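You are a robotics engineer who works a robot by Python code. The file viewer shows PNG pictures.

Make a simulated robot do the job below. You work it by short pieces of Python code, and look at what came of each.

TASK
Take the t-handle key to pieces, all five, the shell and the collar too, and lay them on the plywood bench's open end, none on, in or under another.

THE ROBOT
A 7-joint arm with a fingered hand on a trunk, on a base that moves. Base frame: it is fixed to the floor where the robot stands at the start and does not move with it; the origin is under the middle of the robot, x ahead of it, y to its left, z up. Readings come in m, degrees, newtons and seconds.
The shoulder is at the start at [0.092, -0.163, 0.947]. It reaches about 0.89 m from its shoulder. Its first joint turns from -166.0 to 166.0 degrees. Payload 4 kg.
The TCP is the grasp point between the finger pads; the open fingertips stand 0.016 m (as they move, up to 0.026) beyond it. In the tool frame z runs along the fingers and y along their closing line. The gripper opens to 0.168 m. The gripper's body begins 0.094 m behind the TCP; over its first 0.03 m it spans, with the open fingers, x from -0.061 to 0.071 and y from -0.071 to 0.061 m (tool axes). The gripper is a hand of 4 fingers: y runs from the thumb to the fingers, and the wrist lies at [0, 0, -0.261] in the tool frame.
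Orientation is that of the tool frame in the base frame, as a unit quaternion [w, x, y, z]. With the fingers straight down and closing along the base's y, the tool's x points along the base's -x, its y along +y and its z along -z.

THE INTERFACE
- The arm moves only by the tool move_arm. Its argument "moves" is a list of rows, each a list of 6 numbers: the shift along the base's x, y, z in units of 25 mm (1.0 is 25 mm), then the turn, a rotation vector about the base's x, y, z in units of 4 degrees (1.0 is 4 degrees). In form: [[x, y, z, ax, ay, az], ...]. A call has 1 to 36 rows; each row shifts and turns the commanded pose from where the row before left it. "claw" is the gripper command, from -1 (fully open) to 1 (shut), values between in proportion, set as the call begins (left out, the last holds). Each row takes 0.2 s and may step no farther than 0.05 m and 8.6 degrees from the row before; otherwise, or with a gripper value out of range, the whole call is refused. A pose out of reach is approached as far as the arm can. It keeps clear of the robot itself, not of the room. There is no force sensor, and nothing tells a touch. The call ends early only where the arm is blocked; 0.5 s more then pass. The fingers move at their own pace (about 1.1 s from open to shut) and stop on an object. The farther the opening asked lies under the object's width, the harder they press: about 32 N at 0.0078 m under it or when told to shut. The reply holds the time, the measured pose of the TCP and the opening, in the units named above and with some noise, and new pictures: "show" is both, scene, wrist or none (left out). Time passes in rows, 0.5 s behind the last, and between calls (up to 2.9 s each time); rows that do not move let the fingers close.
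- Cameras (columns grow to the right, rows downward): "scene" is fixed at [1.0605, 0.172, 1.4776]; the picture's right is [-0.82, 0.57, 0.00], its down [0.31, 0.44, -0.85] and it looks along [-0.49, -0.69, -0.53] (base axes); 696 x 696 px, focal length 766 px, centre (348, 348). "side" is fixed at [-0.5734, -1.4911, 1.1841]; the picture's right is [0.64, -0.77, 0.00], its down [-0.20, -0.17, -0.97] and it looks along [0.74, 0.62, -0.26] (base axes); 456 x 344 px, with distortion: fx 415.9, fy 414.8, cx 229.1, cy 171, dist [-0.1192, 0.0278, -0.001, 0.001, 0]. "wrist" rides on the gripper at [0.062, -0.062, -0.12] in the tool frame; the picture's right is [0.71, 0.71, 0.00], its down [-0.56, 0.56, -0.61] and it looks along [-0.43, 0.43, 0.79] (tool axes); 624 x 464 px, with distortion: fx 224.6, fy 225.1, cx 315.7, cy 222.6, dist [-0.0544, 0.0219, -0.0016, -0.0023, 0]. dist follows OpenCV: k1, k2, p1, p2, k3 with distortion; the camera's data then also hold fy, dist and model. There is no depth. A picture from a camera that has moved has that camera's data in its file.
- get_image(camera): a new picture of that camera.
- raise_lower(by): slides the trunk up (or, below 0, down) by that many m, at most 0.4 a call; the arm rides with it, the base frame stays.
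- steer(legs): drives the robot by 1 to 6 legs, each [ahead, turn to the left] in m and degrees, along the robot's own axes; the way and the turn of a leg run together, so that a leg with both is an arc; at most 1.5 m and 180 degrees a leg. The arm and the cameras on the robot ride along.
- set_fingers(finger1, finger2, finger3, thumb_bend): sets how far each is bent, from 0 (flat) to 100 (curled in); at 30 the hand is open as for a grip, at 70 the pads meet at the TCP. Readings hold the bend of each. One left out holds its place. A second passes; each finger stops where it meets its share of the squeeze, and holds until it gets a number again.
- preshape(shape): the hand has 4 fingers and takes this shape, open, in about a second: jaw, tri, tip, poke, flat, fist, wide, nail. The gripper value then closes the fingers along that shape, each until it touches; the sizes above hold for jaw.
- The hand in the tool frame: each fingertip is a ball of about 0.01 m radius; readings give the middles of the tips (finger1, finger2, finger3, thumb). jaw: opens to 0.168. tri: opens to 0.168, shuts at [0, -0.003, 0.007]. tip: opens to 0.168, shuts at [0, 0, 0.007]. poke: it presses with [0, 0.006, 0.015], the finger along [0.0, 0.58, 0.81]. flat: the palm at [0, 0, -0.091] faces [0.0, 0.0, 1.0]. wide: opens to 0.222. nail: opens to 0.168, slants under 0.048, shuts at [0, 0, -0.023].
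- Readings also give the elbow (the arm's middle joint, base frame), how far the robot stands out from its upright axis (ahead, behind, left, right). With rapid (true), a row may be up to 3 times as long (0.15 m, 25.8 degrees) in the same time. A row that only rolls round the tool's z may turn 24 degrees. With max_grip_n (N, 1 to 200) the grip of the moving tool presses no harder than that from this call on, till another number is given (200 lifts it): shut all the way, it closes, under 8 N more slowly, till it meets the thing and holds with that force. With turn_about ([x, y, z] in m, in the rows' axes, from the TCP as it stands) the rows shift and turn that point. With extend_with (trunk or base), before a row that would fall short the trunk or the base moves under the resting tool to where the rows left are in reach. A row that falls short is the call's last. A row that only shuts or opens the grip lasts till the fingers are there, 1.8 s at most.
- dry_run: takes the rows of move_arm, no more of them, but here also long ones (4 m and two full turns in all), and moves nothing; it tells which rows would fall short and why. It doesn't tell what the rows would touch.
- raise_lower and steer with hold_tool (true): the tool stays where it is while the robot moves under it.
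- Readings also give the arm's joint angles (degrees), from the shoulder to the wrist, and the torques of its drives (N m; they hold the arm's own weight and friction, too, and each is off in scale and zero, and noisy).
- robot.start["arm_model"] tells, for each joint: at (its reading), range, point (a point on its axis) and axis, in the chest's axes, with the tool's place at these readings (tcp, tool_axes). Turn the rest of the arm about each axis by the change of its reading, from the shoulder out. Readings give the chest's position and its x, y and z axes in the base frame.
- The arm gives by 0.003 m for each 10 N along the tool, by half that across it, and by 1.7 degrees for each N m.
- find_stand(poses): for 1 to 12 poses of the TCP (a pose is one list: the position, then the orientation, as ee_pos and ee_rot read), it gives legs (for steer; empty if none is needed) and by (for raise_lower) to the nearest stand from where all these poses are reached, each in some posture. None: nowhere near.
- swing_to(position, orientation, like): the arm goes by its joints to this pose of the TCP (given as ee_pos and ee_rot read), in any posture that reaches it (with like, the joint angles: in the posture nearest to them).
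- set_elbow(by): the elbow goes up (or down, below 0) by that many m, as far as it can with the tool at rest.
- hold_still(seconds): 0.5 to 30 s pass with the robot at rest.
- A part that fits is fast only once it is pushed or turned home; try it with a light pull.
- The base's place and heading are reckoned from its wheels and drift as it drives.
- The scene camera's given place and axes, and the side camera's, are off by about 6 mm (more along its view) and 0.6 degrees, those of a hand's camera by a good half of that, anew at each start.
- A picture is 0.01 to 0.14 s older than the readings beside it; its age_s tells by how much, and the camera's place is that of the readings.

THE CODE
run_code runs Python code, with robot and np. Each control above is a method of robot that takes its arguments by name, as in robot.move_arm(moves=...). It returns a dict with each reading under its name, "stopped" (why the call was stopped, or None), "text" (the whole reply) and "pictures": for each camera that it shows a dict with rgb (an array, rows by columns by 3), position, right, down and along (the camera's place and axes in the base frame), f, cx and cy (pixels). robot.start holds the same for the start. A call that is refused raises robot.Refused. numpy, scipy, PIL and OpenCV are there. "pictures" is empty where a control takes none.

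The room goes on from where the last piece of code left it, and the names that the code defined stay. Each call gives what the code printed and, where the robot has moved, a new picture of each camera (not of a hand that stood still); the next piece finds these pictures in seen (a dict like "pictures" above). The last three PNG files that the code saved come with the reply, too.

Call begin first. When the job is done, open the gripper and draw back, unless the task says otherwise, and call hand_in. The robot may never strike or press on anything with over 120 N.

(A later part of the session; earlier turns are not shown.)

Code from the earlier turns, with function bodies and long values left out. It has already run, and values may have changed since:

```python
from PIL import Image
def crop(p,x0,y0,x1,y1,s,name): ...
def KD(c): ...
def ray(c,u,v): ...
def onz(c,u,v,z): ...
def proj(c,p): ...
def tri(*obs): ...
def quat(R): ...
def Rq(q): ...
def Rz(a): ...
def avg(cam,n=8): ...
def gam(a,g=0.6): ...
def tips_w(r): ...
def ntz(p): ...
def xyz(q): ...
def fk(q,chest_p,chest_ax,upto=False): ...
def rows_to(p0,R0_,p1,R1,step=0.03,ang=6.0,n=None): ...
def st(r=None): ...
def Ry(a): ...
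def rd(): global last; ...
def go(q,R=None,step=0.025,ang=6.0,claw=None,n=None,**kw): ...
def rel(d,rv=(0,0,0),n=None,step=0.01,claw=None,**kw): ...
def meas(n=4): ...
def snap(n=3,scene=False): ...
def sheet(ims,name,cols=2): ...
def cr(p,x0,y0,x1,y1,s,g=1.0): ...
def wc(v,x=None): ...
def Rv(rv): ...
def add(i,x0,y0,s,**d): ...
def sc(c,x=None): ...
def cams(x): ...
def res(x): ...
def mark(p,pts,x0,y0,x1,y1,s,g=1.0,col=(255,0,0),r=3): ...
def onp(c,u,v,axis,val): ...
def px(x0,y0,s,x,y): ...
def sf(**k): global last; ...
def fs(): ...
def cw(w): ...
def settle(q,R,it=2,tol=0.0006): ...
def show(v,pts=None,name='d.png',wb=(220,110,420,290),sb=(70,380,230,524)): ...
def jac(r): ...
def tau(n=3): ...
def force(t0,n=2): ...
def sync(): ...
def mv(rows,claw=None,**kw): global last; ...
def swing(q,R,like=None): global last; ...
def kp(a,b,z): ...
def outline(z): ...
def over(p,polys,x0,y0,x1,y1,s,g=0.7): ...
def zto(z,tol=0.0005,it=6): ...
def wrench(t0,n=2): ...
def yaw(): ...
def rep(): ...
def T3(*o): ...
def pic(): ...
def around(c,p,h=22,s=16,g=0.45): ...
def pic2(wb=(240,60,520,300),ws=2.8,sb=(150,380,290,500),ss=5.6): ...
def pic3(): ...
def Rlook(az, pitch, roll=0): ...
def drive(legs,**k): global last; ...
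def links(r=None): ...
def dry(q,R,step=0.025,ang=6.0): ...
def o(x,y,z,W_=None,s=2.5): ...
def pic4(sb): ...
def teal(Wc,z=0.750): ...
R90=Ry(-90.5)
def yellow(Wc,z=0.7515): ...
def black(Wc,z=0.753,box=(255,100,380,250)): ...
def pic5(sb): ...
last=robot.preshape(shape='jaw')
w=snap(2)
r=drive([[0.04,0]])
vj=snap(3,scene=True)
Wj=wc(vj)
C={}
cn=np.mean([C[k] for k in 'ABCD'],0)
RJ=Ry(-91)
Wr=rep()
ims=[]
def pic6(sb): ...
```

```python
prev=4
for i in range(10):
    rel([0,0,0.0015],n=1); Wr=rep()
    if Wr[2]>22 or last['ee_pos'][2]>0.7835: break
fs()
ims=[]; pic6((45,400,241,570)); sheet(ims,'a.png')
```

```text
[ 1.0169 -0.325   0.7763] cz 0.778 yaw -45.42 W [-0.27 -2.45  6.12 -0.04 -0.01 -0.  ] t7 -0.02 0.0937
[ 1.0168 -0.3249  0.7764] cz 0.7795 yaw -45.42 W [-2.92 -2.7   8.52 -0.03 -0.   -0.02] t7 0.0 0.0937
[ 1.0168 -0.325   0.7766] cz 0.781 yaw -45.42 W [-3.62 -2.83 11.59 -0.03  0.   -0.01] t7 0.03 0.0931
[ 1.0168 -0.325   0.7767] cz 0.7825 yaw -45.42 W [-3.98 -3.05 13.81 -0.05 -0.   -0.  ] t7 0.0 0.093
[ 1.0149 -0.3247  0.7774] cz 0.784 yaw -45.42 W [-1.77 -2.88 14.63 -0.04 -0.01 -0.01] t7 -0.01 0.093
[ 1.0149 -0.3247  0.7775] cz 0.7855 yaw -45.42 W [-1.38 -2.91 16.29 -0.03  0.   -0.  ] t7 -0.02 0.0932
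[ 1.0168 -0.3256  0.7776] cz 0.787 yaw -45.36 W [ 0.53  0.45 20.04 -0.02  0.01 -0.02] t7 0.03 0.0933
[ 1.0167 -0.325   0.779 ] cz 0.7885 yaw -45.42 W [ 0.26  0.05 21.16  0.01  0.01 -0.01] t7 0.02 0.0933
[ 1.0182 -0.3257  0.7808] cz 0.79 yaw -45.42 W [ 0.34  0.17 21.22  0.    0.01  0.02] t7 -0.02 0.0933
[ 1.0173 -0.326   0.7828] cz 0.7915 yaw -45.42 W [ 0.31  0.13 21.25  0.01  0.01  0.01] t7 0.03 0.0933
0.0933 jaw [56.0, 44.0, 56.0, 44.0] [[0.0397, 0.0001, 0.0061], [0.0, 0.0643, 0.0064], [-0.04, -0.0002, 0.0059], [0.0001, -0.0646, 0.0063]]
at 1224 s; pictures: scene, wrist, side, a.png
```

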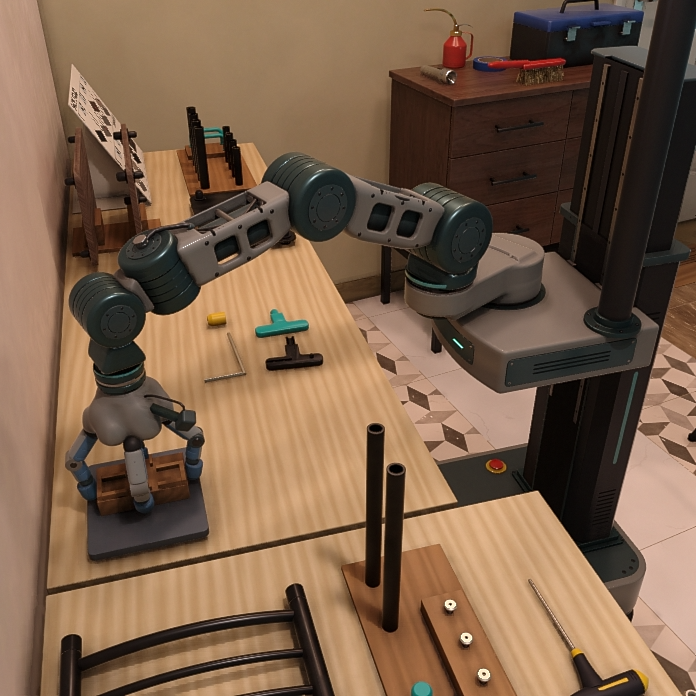

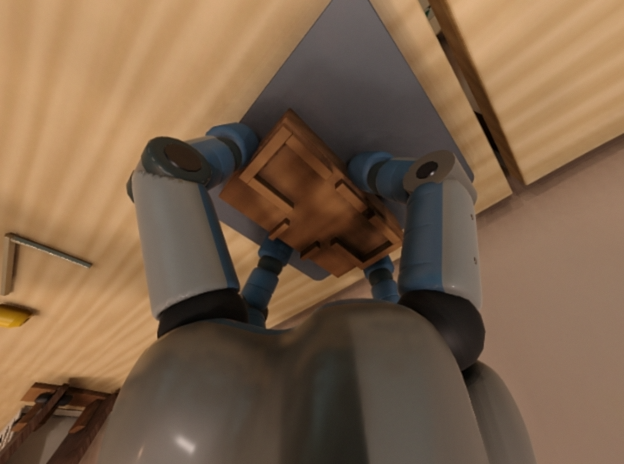

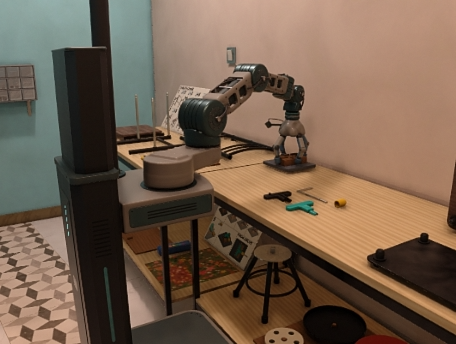

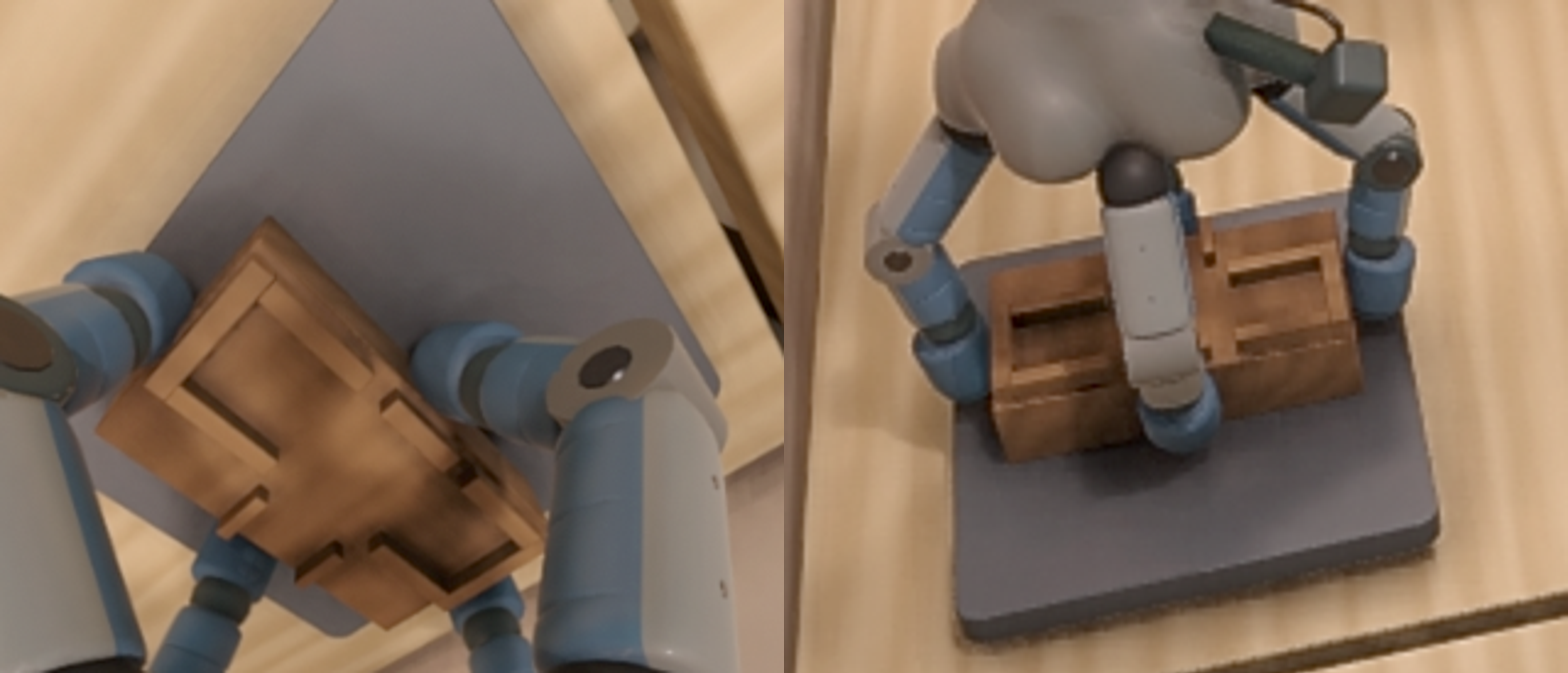

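```python
ims=[]
for q in ([1.008,-0.40,0.7915],[1.006,-0.50,0.7915]):
    go(q,RJ,step=0.004); Wr=rep(); fs()
    assert last['ee_pos'][2]>0.777 and np.linalg.norm(Wr[:2])<8
pic6((50,320,246,490)); sheet(ims,'a.png')
```

```text
[ 1.01   -0.4014  0.792 ] cz 0.7915 yaw -45.36 W [ 0.28  0.   19.75  0.02  0.03  0.02] t7 -0.02 0.0934
0.0934 jaw [56.0, 44.0, 56.0, 44.0] [[0.0397, 0.0001, 0.0061], [0.0, 0.0643, 0.0064], [-0.04, -0.0002, 0.0059], [0.0001, -0.0646, 0.0063]]
[ 1.0065 -0.5007  0.7915] cz 0.7915 yaw -45.36 W [ 0.05  0.17 18.7   0.01  0.03  0.02] t7 -0.01 0.0934
0.0934 jaw [56.0, 44.0, 56.0, 44.0] [[0.0397, 0.0001, 0.0061], [0.0, 0.0643, 0.0064], [-0.04, -0.0002, 0.0059], [0.0001, -0.0646, 0.0063]]
at 1236 s; pictures: scene, wrist, side, a.png
```

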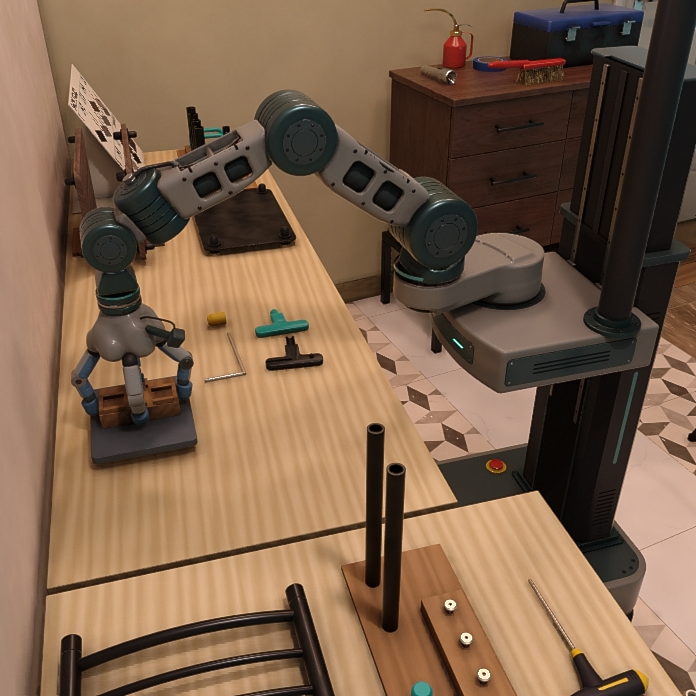

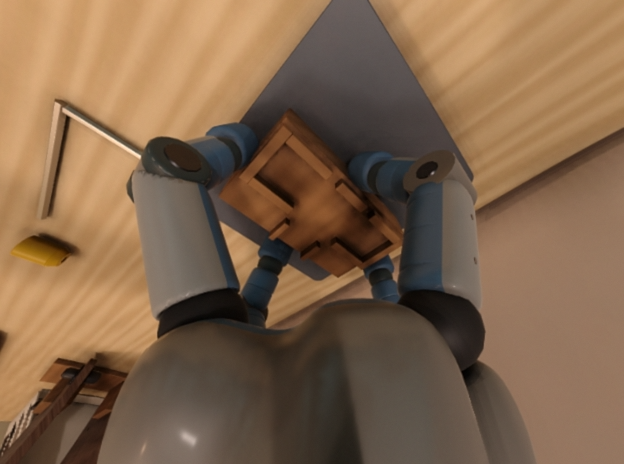

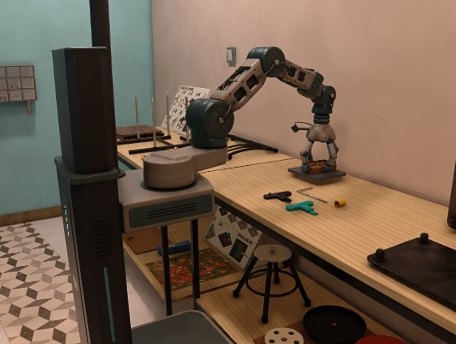

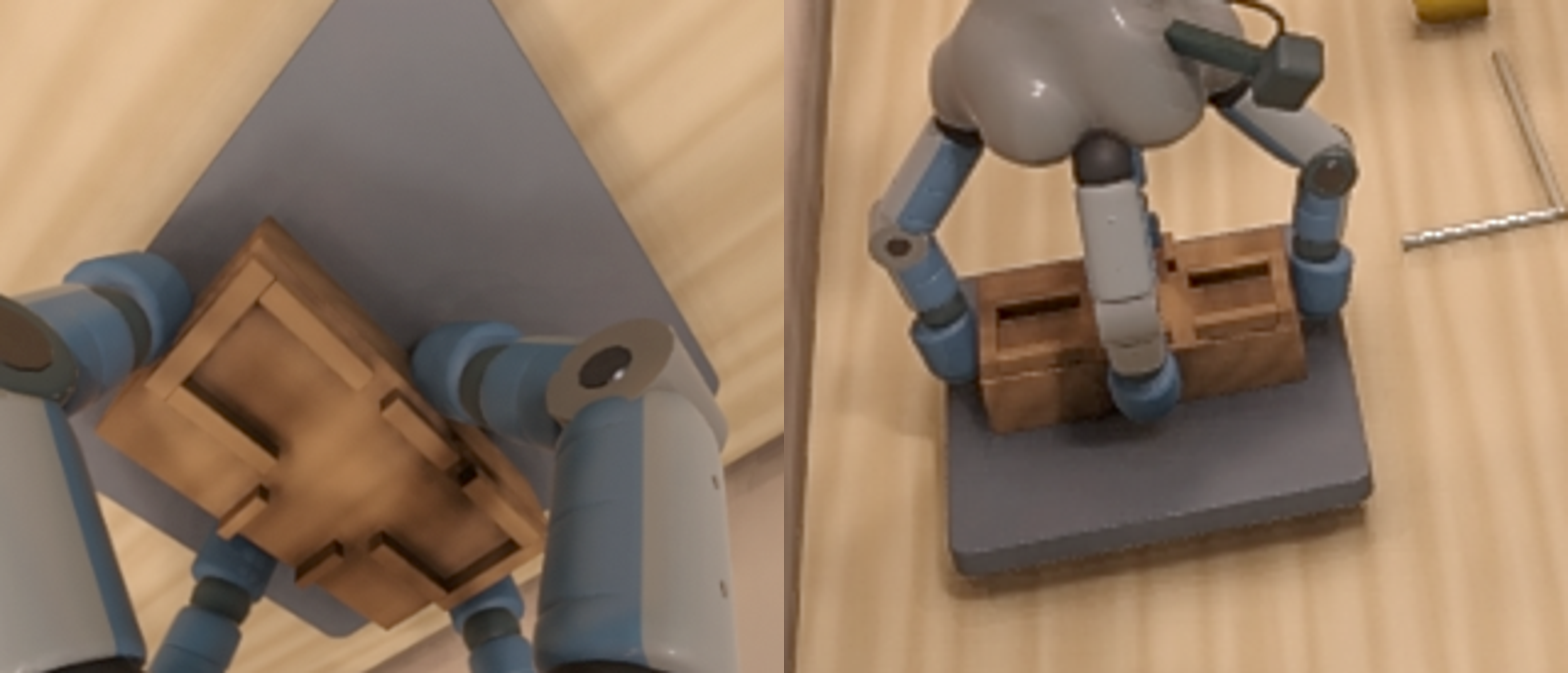

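```python
go([1.006,-0.60,0.784],RJ,step=0.004); Wr=rep(); assert np.linalg.norm(Wr[:2])<8
go([0.998,-0.708,0.783],RJ,step=0.004); Wr=rep(); assert np.linalg.norm(Wr[:2])<8
ims=[]; pic6((55,260,251,430))
t0=tau()
for i in range(22):
    rel([0,0,-0.001],n=1); Wr=rep()
    if Wr[2]<-19: break
pic6((55,260,251,430)); sheet(ims,'a.png')
```

```text
[ 1.0043 -0.6022  0.7839] cz 0.784 yaw -45.36 W [ 0.02  0.08 18.78  0.03  0.03  0.  ] t7 -0.01 0.0934
[ 0.9957 -0.7074  0.784 ] cz 0.783 yaw -45.36 W [-0.16  0.06 19.29  0.02  0.03  0.02] t7 0.0 0.0934
[ 0.9952 -0.708   0.7835] cz 0.782 yaw -45.36 W [ 0.05  0.03  0.09  0.   -0.   -0.01] t7 0.0 0.0934
[ 0.9961 -0.7078  0.7818] cz 0.781 yaw -45.36 W [ 0.01  0.2   0.11 -0.    0.   -0.02] t7 0.02 0.0934
[ 0.9961 -0.7075  0.7809] cz 0.78 yaw -45.36 W [ 0.31  0.04 -0.07 -0.   -0.   -0.  ] t7 -0.02 0.0934
[ 0.9976 -0.7083  0.7793] cz 0.779 yaw -45.36 W [ 0.    0.05  0.04 -0.02  0.   -0.01] t7 -0.01 0.0934
[ 0.9972 -0.7084  0.7773] cz 0.778 yaw -45.26 W [-0.05 -0.29 -0.51 -0.02  0.   -0.07] t7 0.03 0.0934
[ 0.9973 -0.7086  0.7768] cz 0.777 yaw -45.26 W [ 1.05  0.22 -1.6  -0.02  0.   -0.08] t7 0.05 0.0934
[ 0.9963 -0.7075  0.7787] cz 0.776 yaw -45.52 W [-0.54  0.84 -1.62  0.01 -0.01  0.04] t7 -0.06 0.0934
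[ 0.9965 -0.7075  0.7764] cz 0.775 yaw -45.42 W [ 0.49  0.91 -3.62 -0.   -0.    0.02] t7 -0.02 0.0934
[ 0.9963 -0.7074  0.7763] cz 0.774 yaw -45.42 W [-2.96  1.65 -3.95  0.    0.01  0.04] t7 -0.05 0.0933
[ 0.9964 -0.7075  0.7763] cz 0.773 yaw -45.42 W [-0.74  0.85 -7.09 -0.01  0.    0.02] t7 -0.05 0.0933
[ 0.9964 -0.7074  0.7762] cz 0.772 yaw -45.52 W [ 0.16  2.2  -9.24  0.02 -0.01  0.01] t7 -0.03 0.0934
[ 0.9964 -0.7074  0.7761] cz 0.771 yaw -45.42 W [  0.42   2.68 -11.07   0.02  -0.01  -0.  ] t7 0.0 0.0934
[ 0.9964 -0.7074  0.7761] cz 0.77 yaw -45.42 W [  0.91   2.42 -12.88   0.03  -0.01  -0.02] t7 0.03 0.0934
[ 0.9964 -0.7074  0.7761] cz 0.769 yaw -45.42 W [  0.79   2.28 -12.73   0.04  -0.01   0.01] t7 -0.01 0.0934
[ 0.9963 -0.7074  0.7759] cz 0.768 yaw -45.36 W [ -2.29   1.53 -18.18  -0.    -0.01   0.03] t7 -0.03 0.0933
[ 0.9973 -0.7084  0.7758] cz 0.767 yaw -45.36 W [ -5.48   2.24 -19.19  -0.01   0.     0.02] t7 -0.05 0.0931
at 1275 s; pictures: scene, wrist, side, a.png
```

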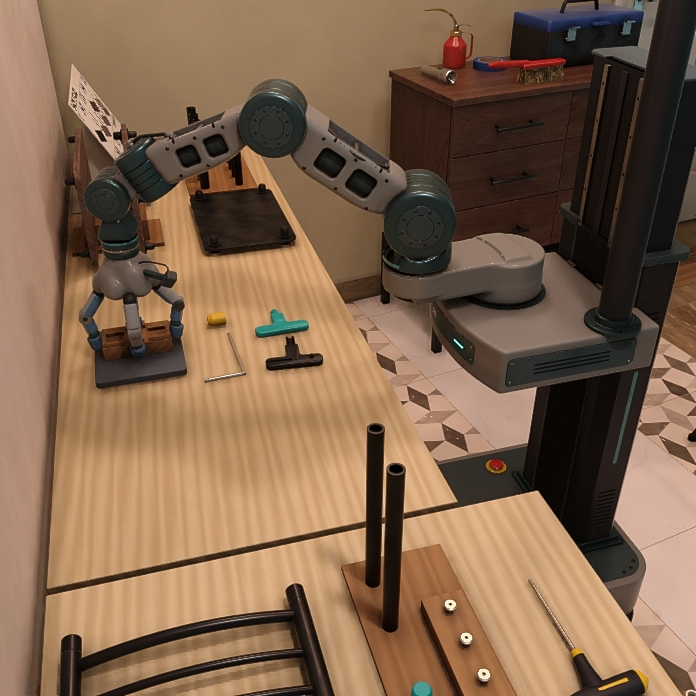

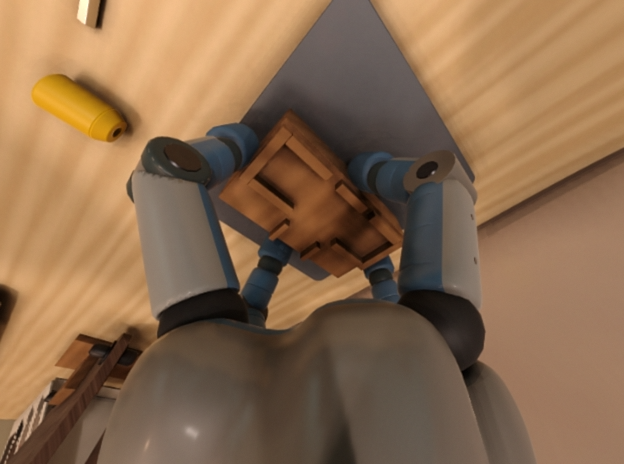

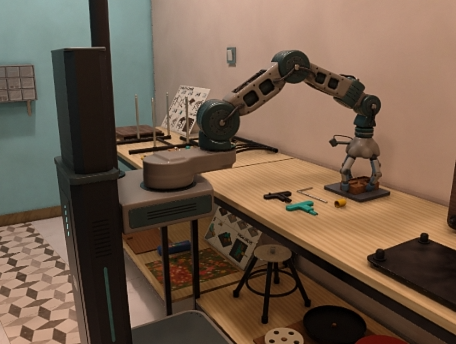

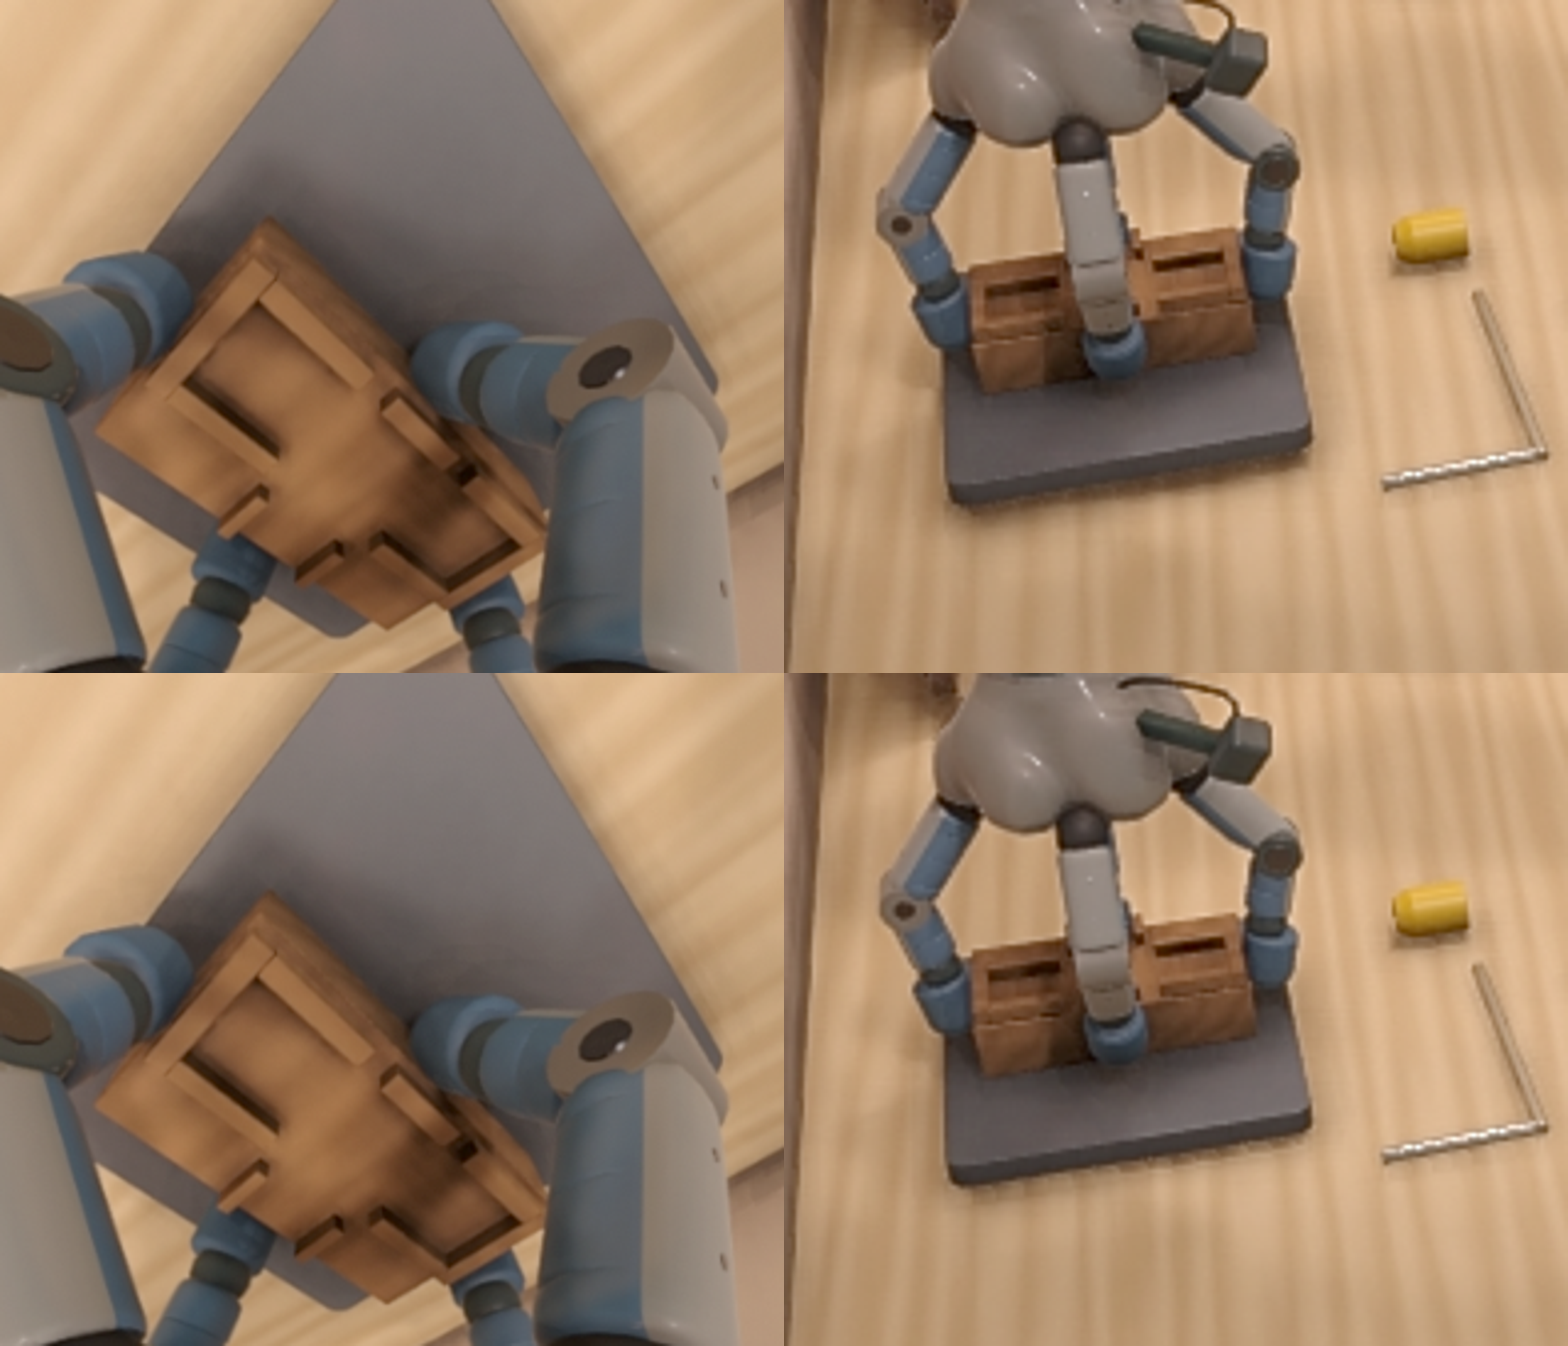

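```python
mv([[0,0,0.04,0,0,0]]*4,claw=cw(0.138)); rd(); fs(); rep()
rel([0,0,0.06],step=0.005); rep()
go([0.86,-0.66,0.92],R90)
go([0.80,-0.66,0.95],Ry(-45),claw=-1); rd(); rd()
vf=snap(4,scene=True)
Image.fromarray(cr(vf,120,40,520,340,3.9,0.7)).save('a.png')
Image.fromarray(cr(vf['scene'],60,260,360,440,5.2,0.7)).save('b.png')
Image.fromarray(cr(vf['side'],240,160,410,240,9,0.7)).save('c.png')
```

```text
0.1375 jaw [37.0, 37.0, 37.0, 37.0] [[0.0775, -0.0002, 0.007], [0.0002, 0.0785, 0.0056], [-0.079, -0.0003, 0.0076], [-0.0006, -0.0789, 0.0068]]
[ 0.9957 -0.7064  0.7722] cz 0.771 yaw -45.42 W [  0.05  -0.05 -21.23  -0.03  -0.01  -0.02] t7 -0.01 0.1375
[ 0.9973 -0.7089  0.8313] cz 0.831 yaw -45.42 W [  0.39  -0.16 -21.37  -0.02   0.01  -0.01] t7 0.0 0.1375
at 1288 s; pictures: scene, wrist, side, a.png, b.png, c.png
```

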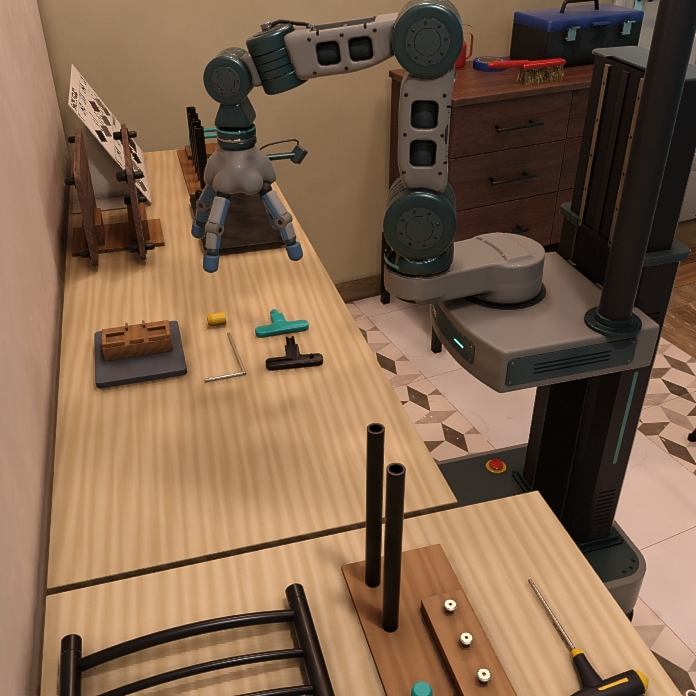

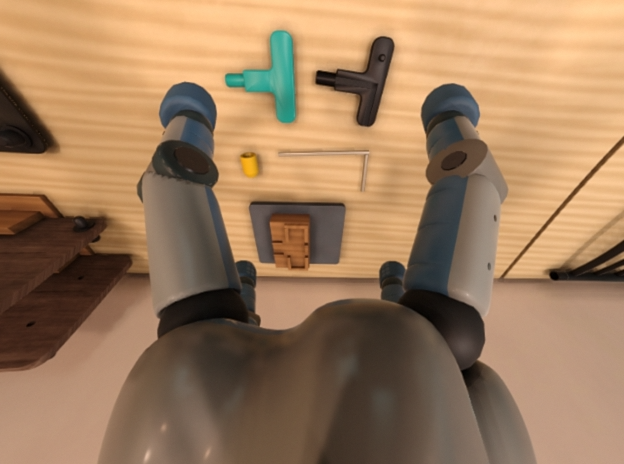

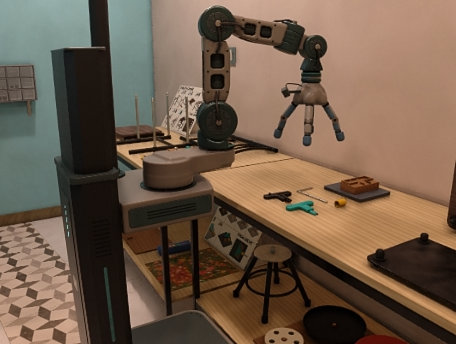

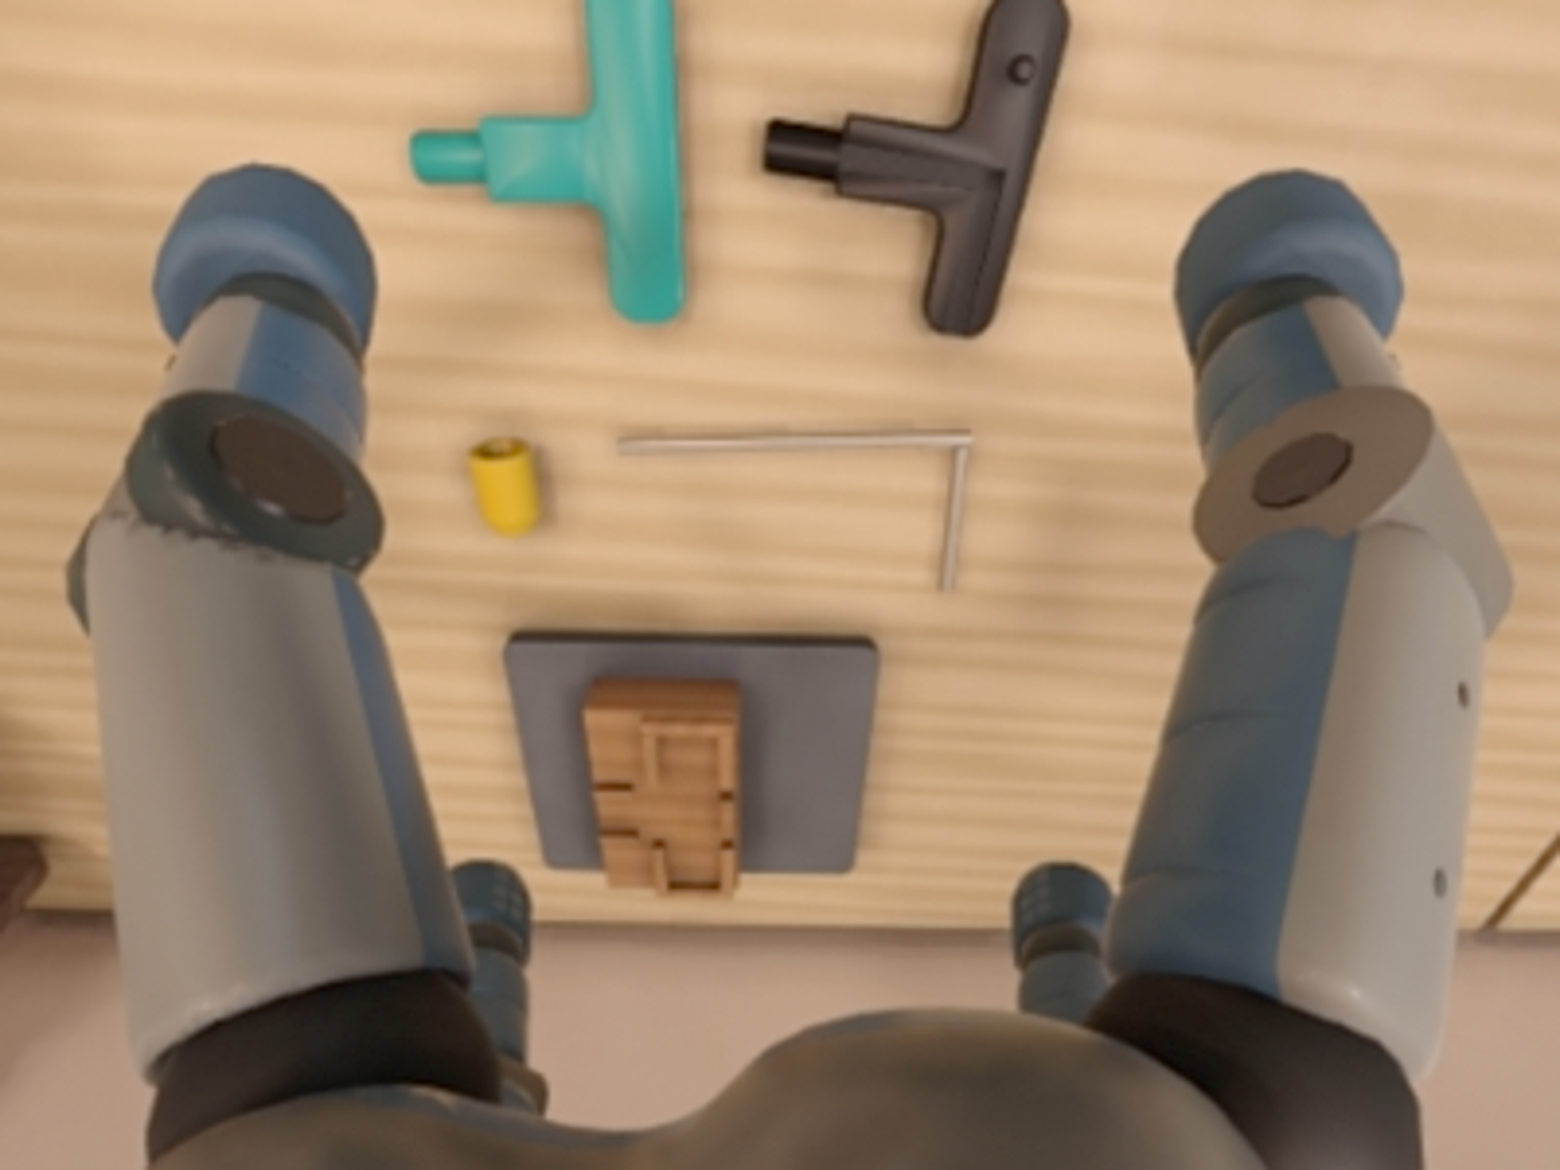

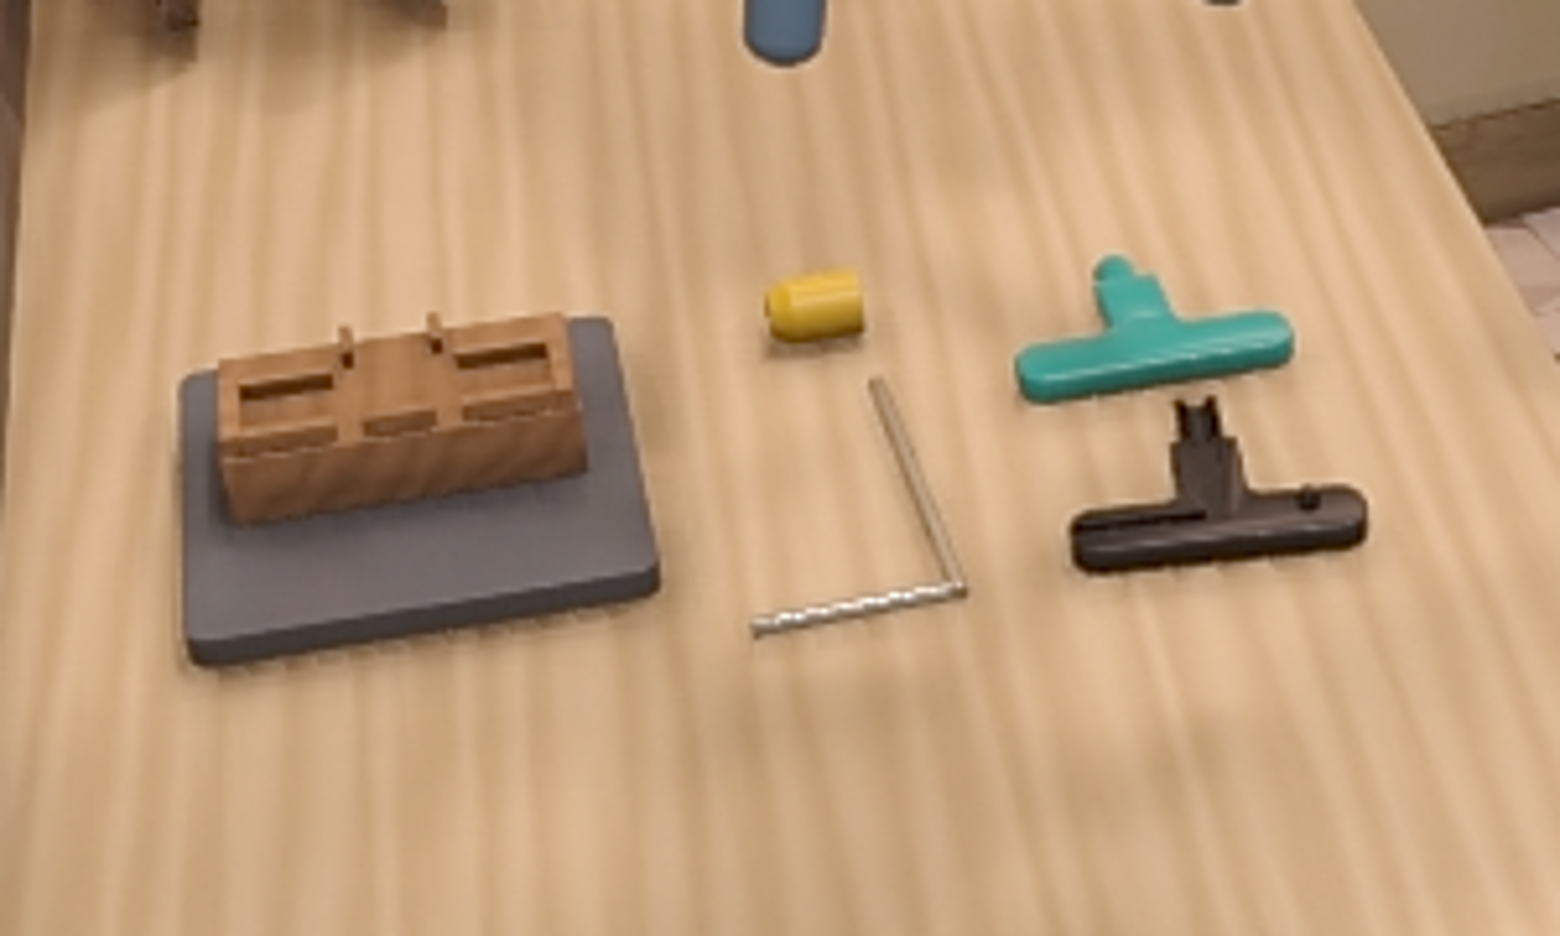

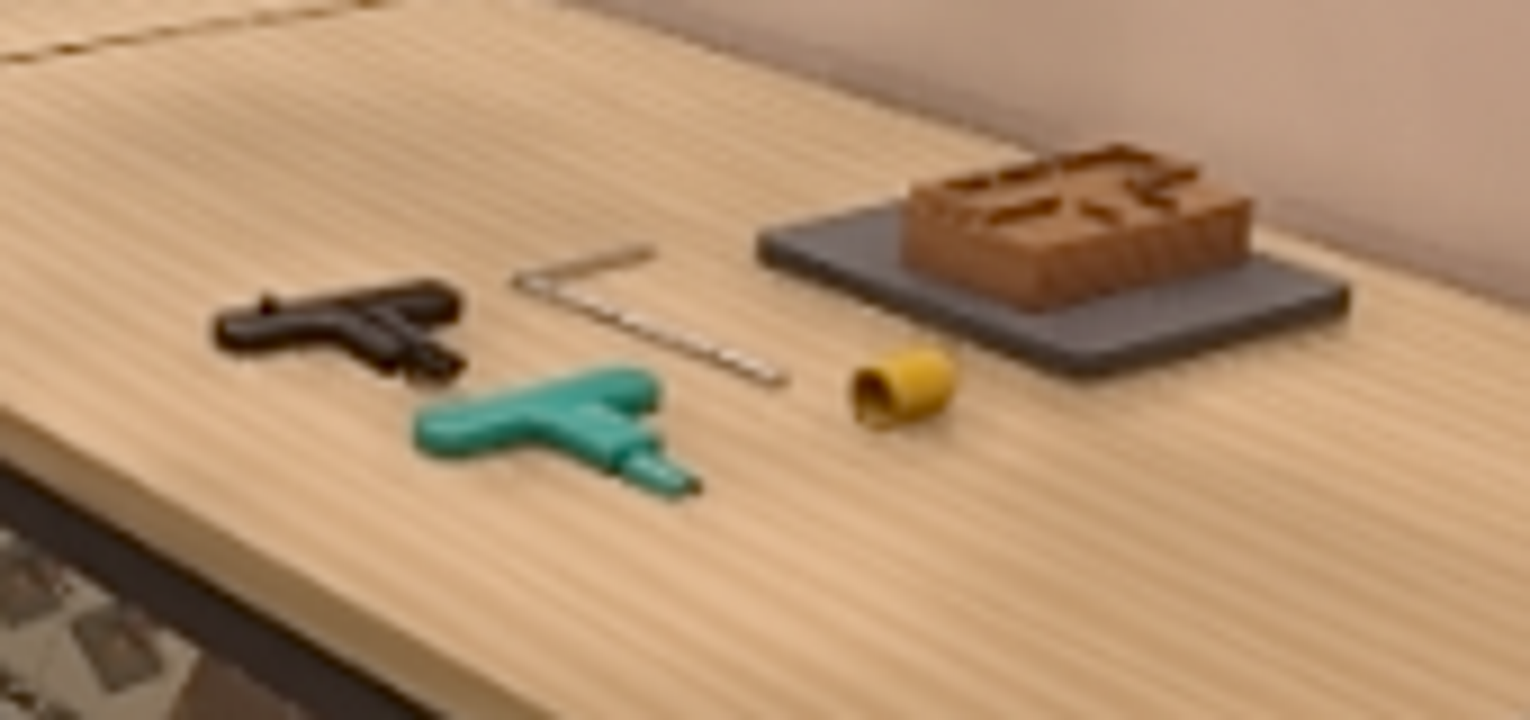

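```python
Wf=wc(vf)
f=lambda x,y,z: onp(Wf,*px(120,40,3.9,x,y),2,z)
pairs={'black tip-shell':((765,148,0.753),(682,148,0.748)),'key-black':((960,432,0.744),(958,335,0.753)),'key-shell':((650,438,0.744),(650,322,0.753)),'key-collar':((618,446,0.744),(535,470,0.7515)),'key-base':((947,592,0.744),(868,637,0.741)),'collar-base':((512,533,0.7515),(520,633,0.741))}
for k,(a,b) in pairs.items(): print(k,round(float(np.linalg.norm((f(*a)-f(*b))[:2])),3))
go([0.74,-0.58,1.08],Ry(-60))
s1=avg('scene',3); last=robot.hold_still(seconds=6); s2=avg('scene',3); sd=avg('side',3); fs()
print('change in 6 s',np.abs(s1['rgb'][290:400,80:340].astype(int)-s2['rgb'][290:400,80:340]).max())
s0=robot.start['pictures']
sheet([gam(s0['scene']['rgb'],0.75),gam(s2['rgb'],0.75)],'a.png')
sheet([cr(s0['side'],0,0,456,344,1.7,0.75),cr(sd,0,0,456,344,1.7,0.75)],'b.png')
```

```text
black tip-shell 0.027
key-black 0.039
key-shell 0.046
key-collar 0.033
key-base 0.041
collar-base 0.056
0.1677 jaw [30.0, 30.0, 30.0, 30.0] [[0.0928, 0.0003, 0.0068], [0.0004, 0.0942, 0.007], [-0.0939, -0.0004, 0.0076], [-0.0002, -0.0942, 0.007]]
change in 6 s 4
at 1296 s; pictures: scene, wrist, side, a.png, b.png
```

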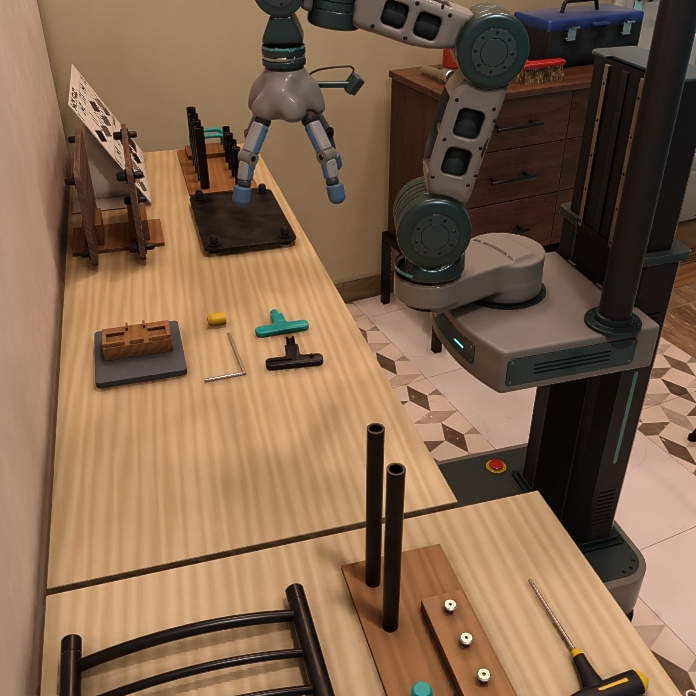

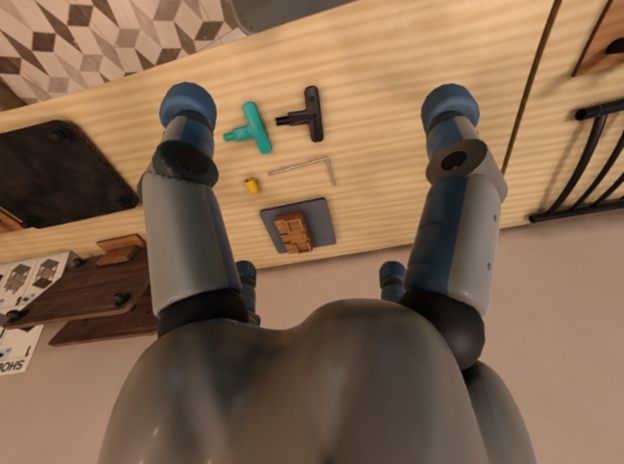

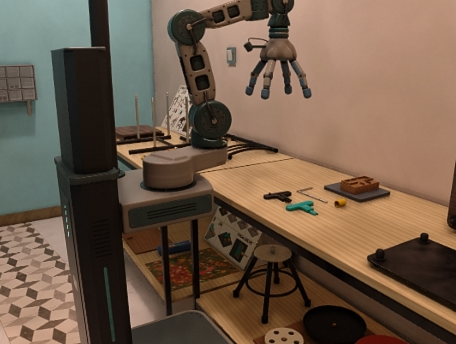

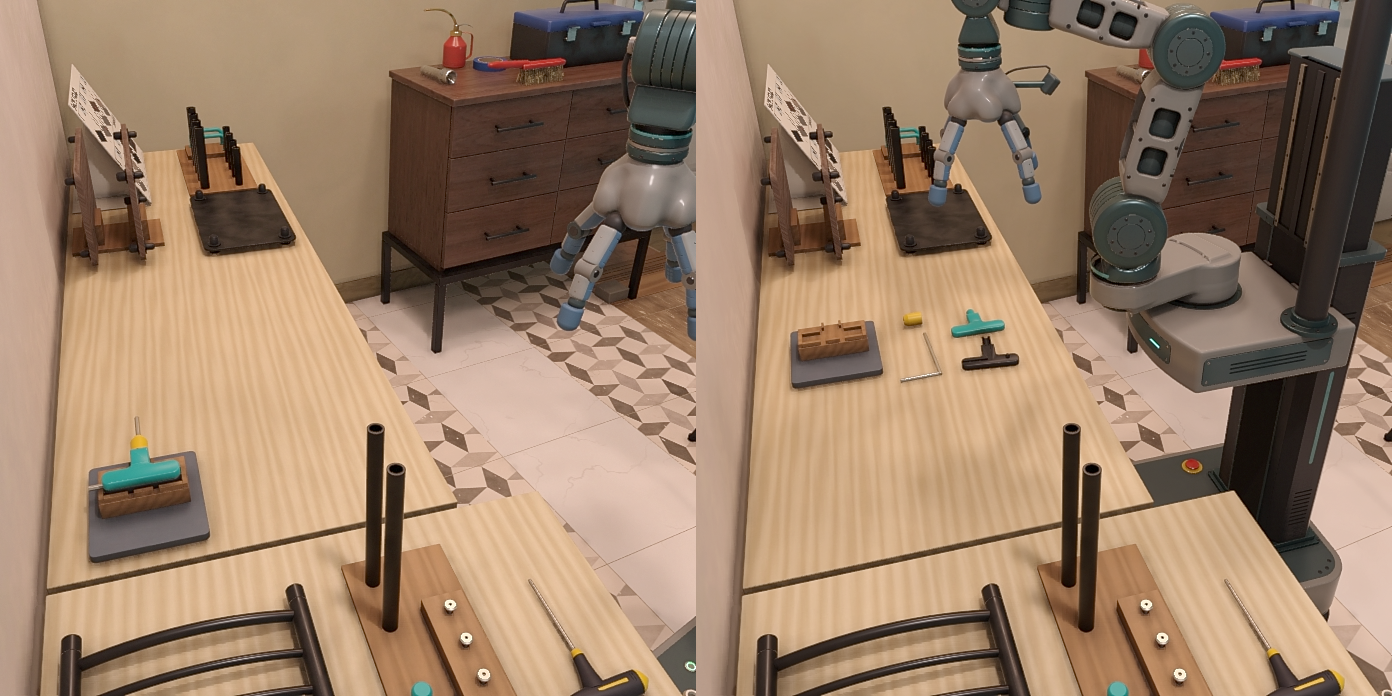

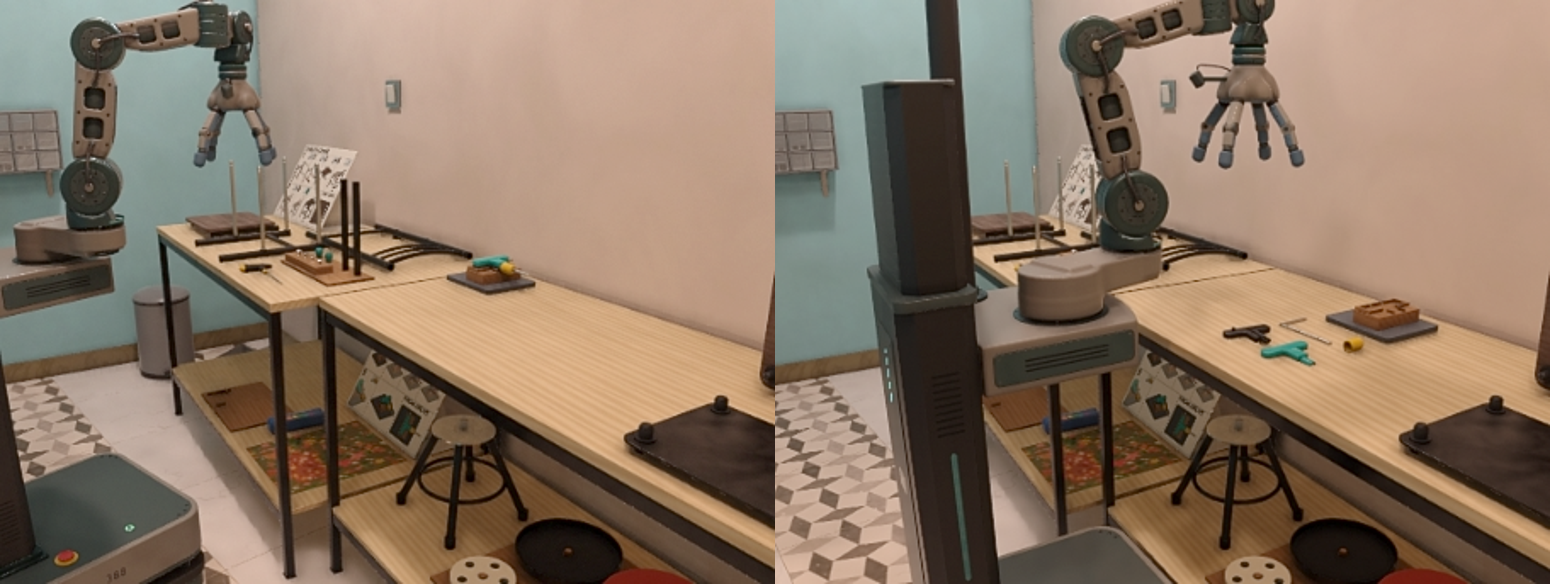

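Request:
hand_in()

```text
Handed in.
```

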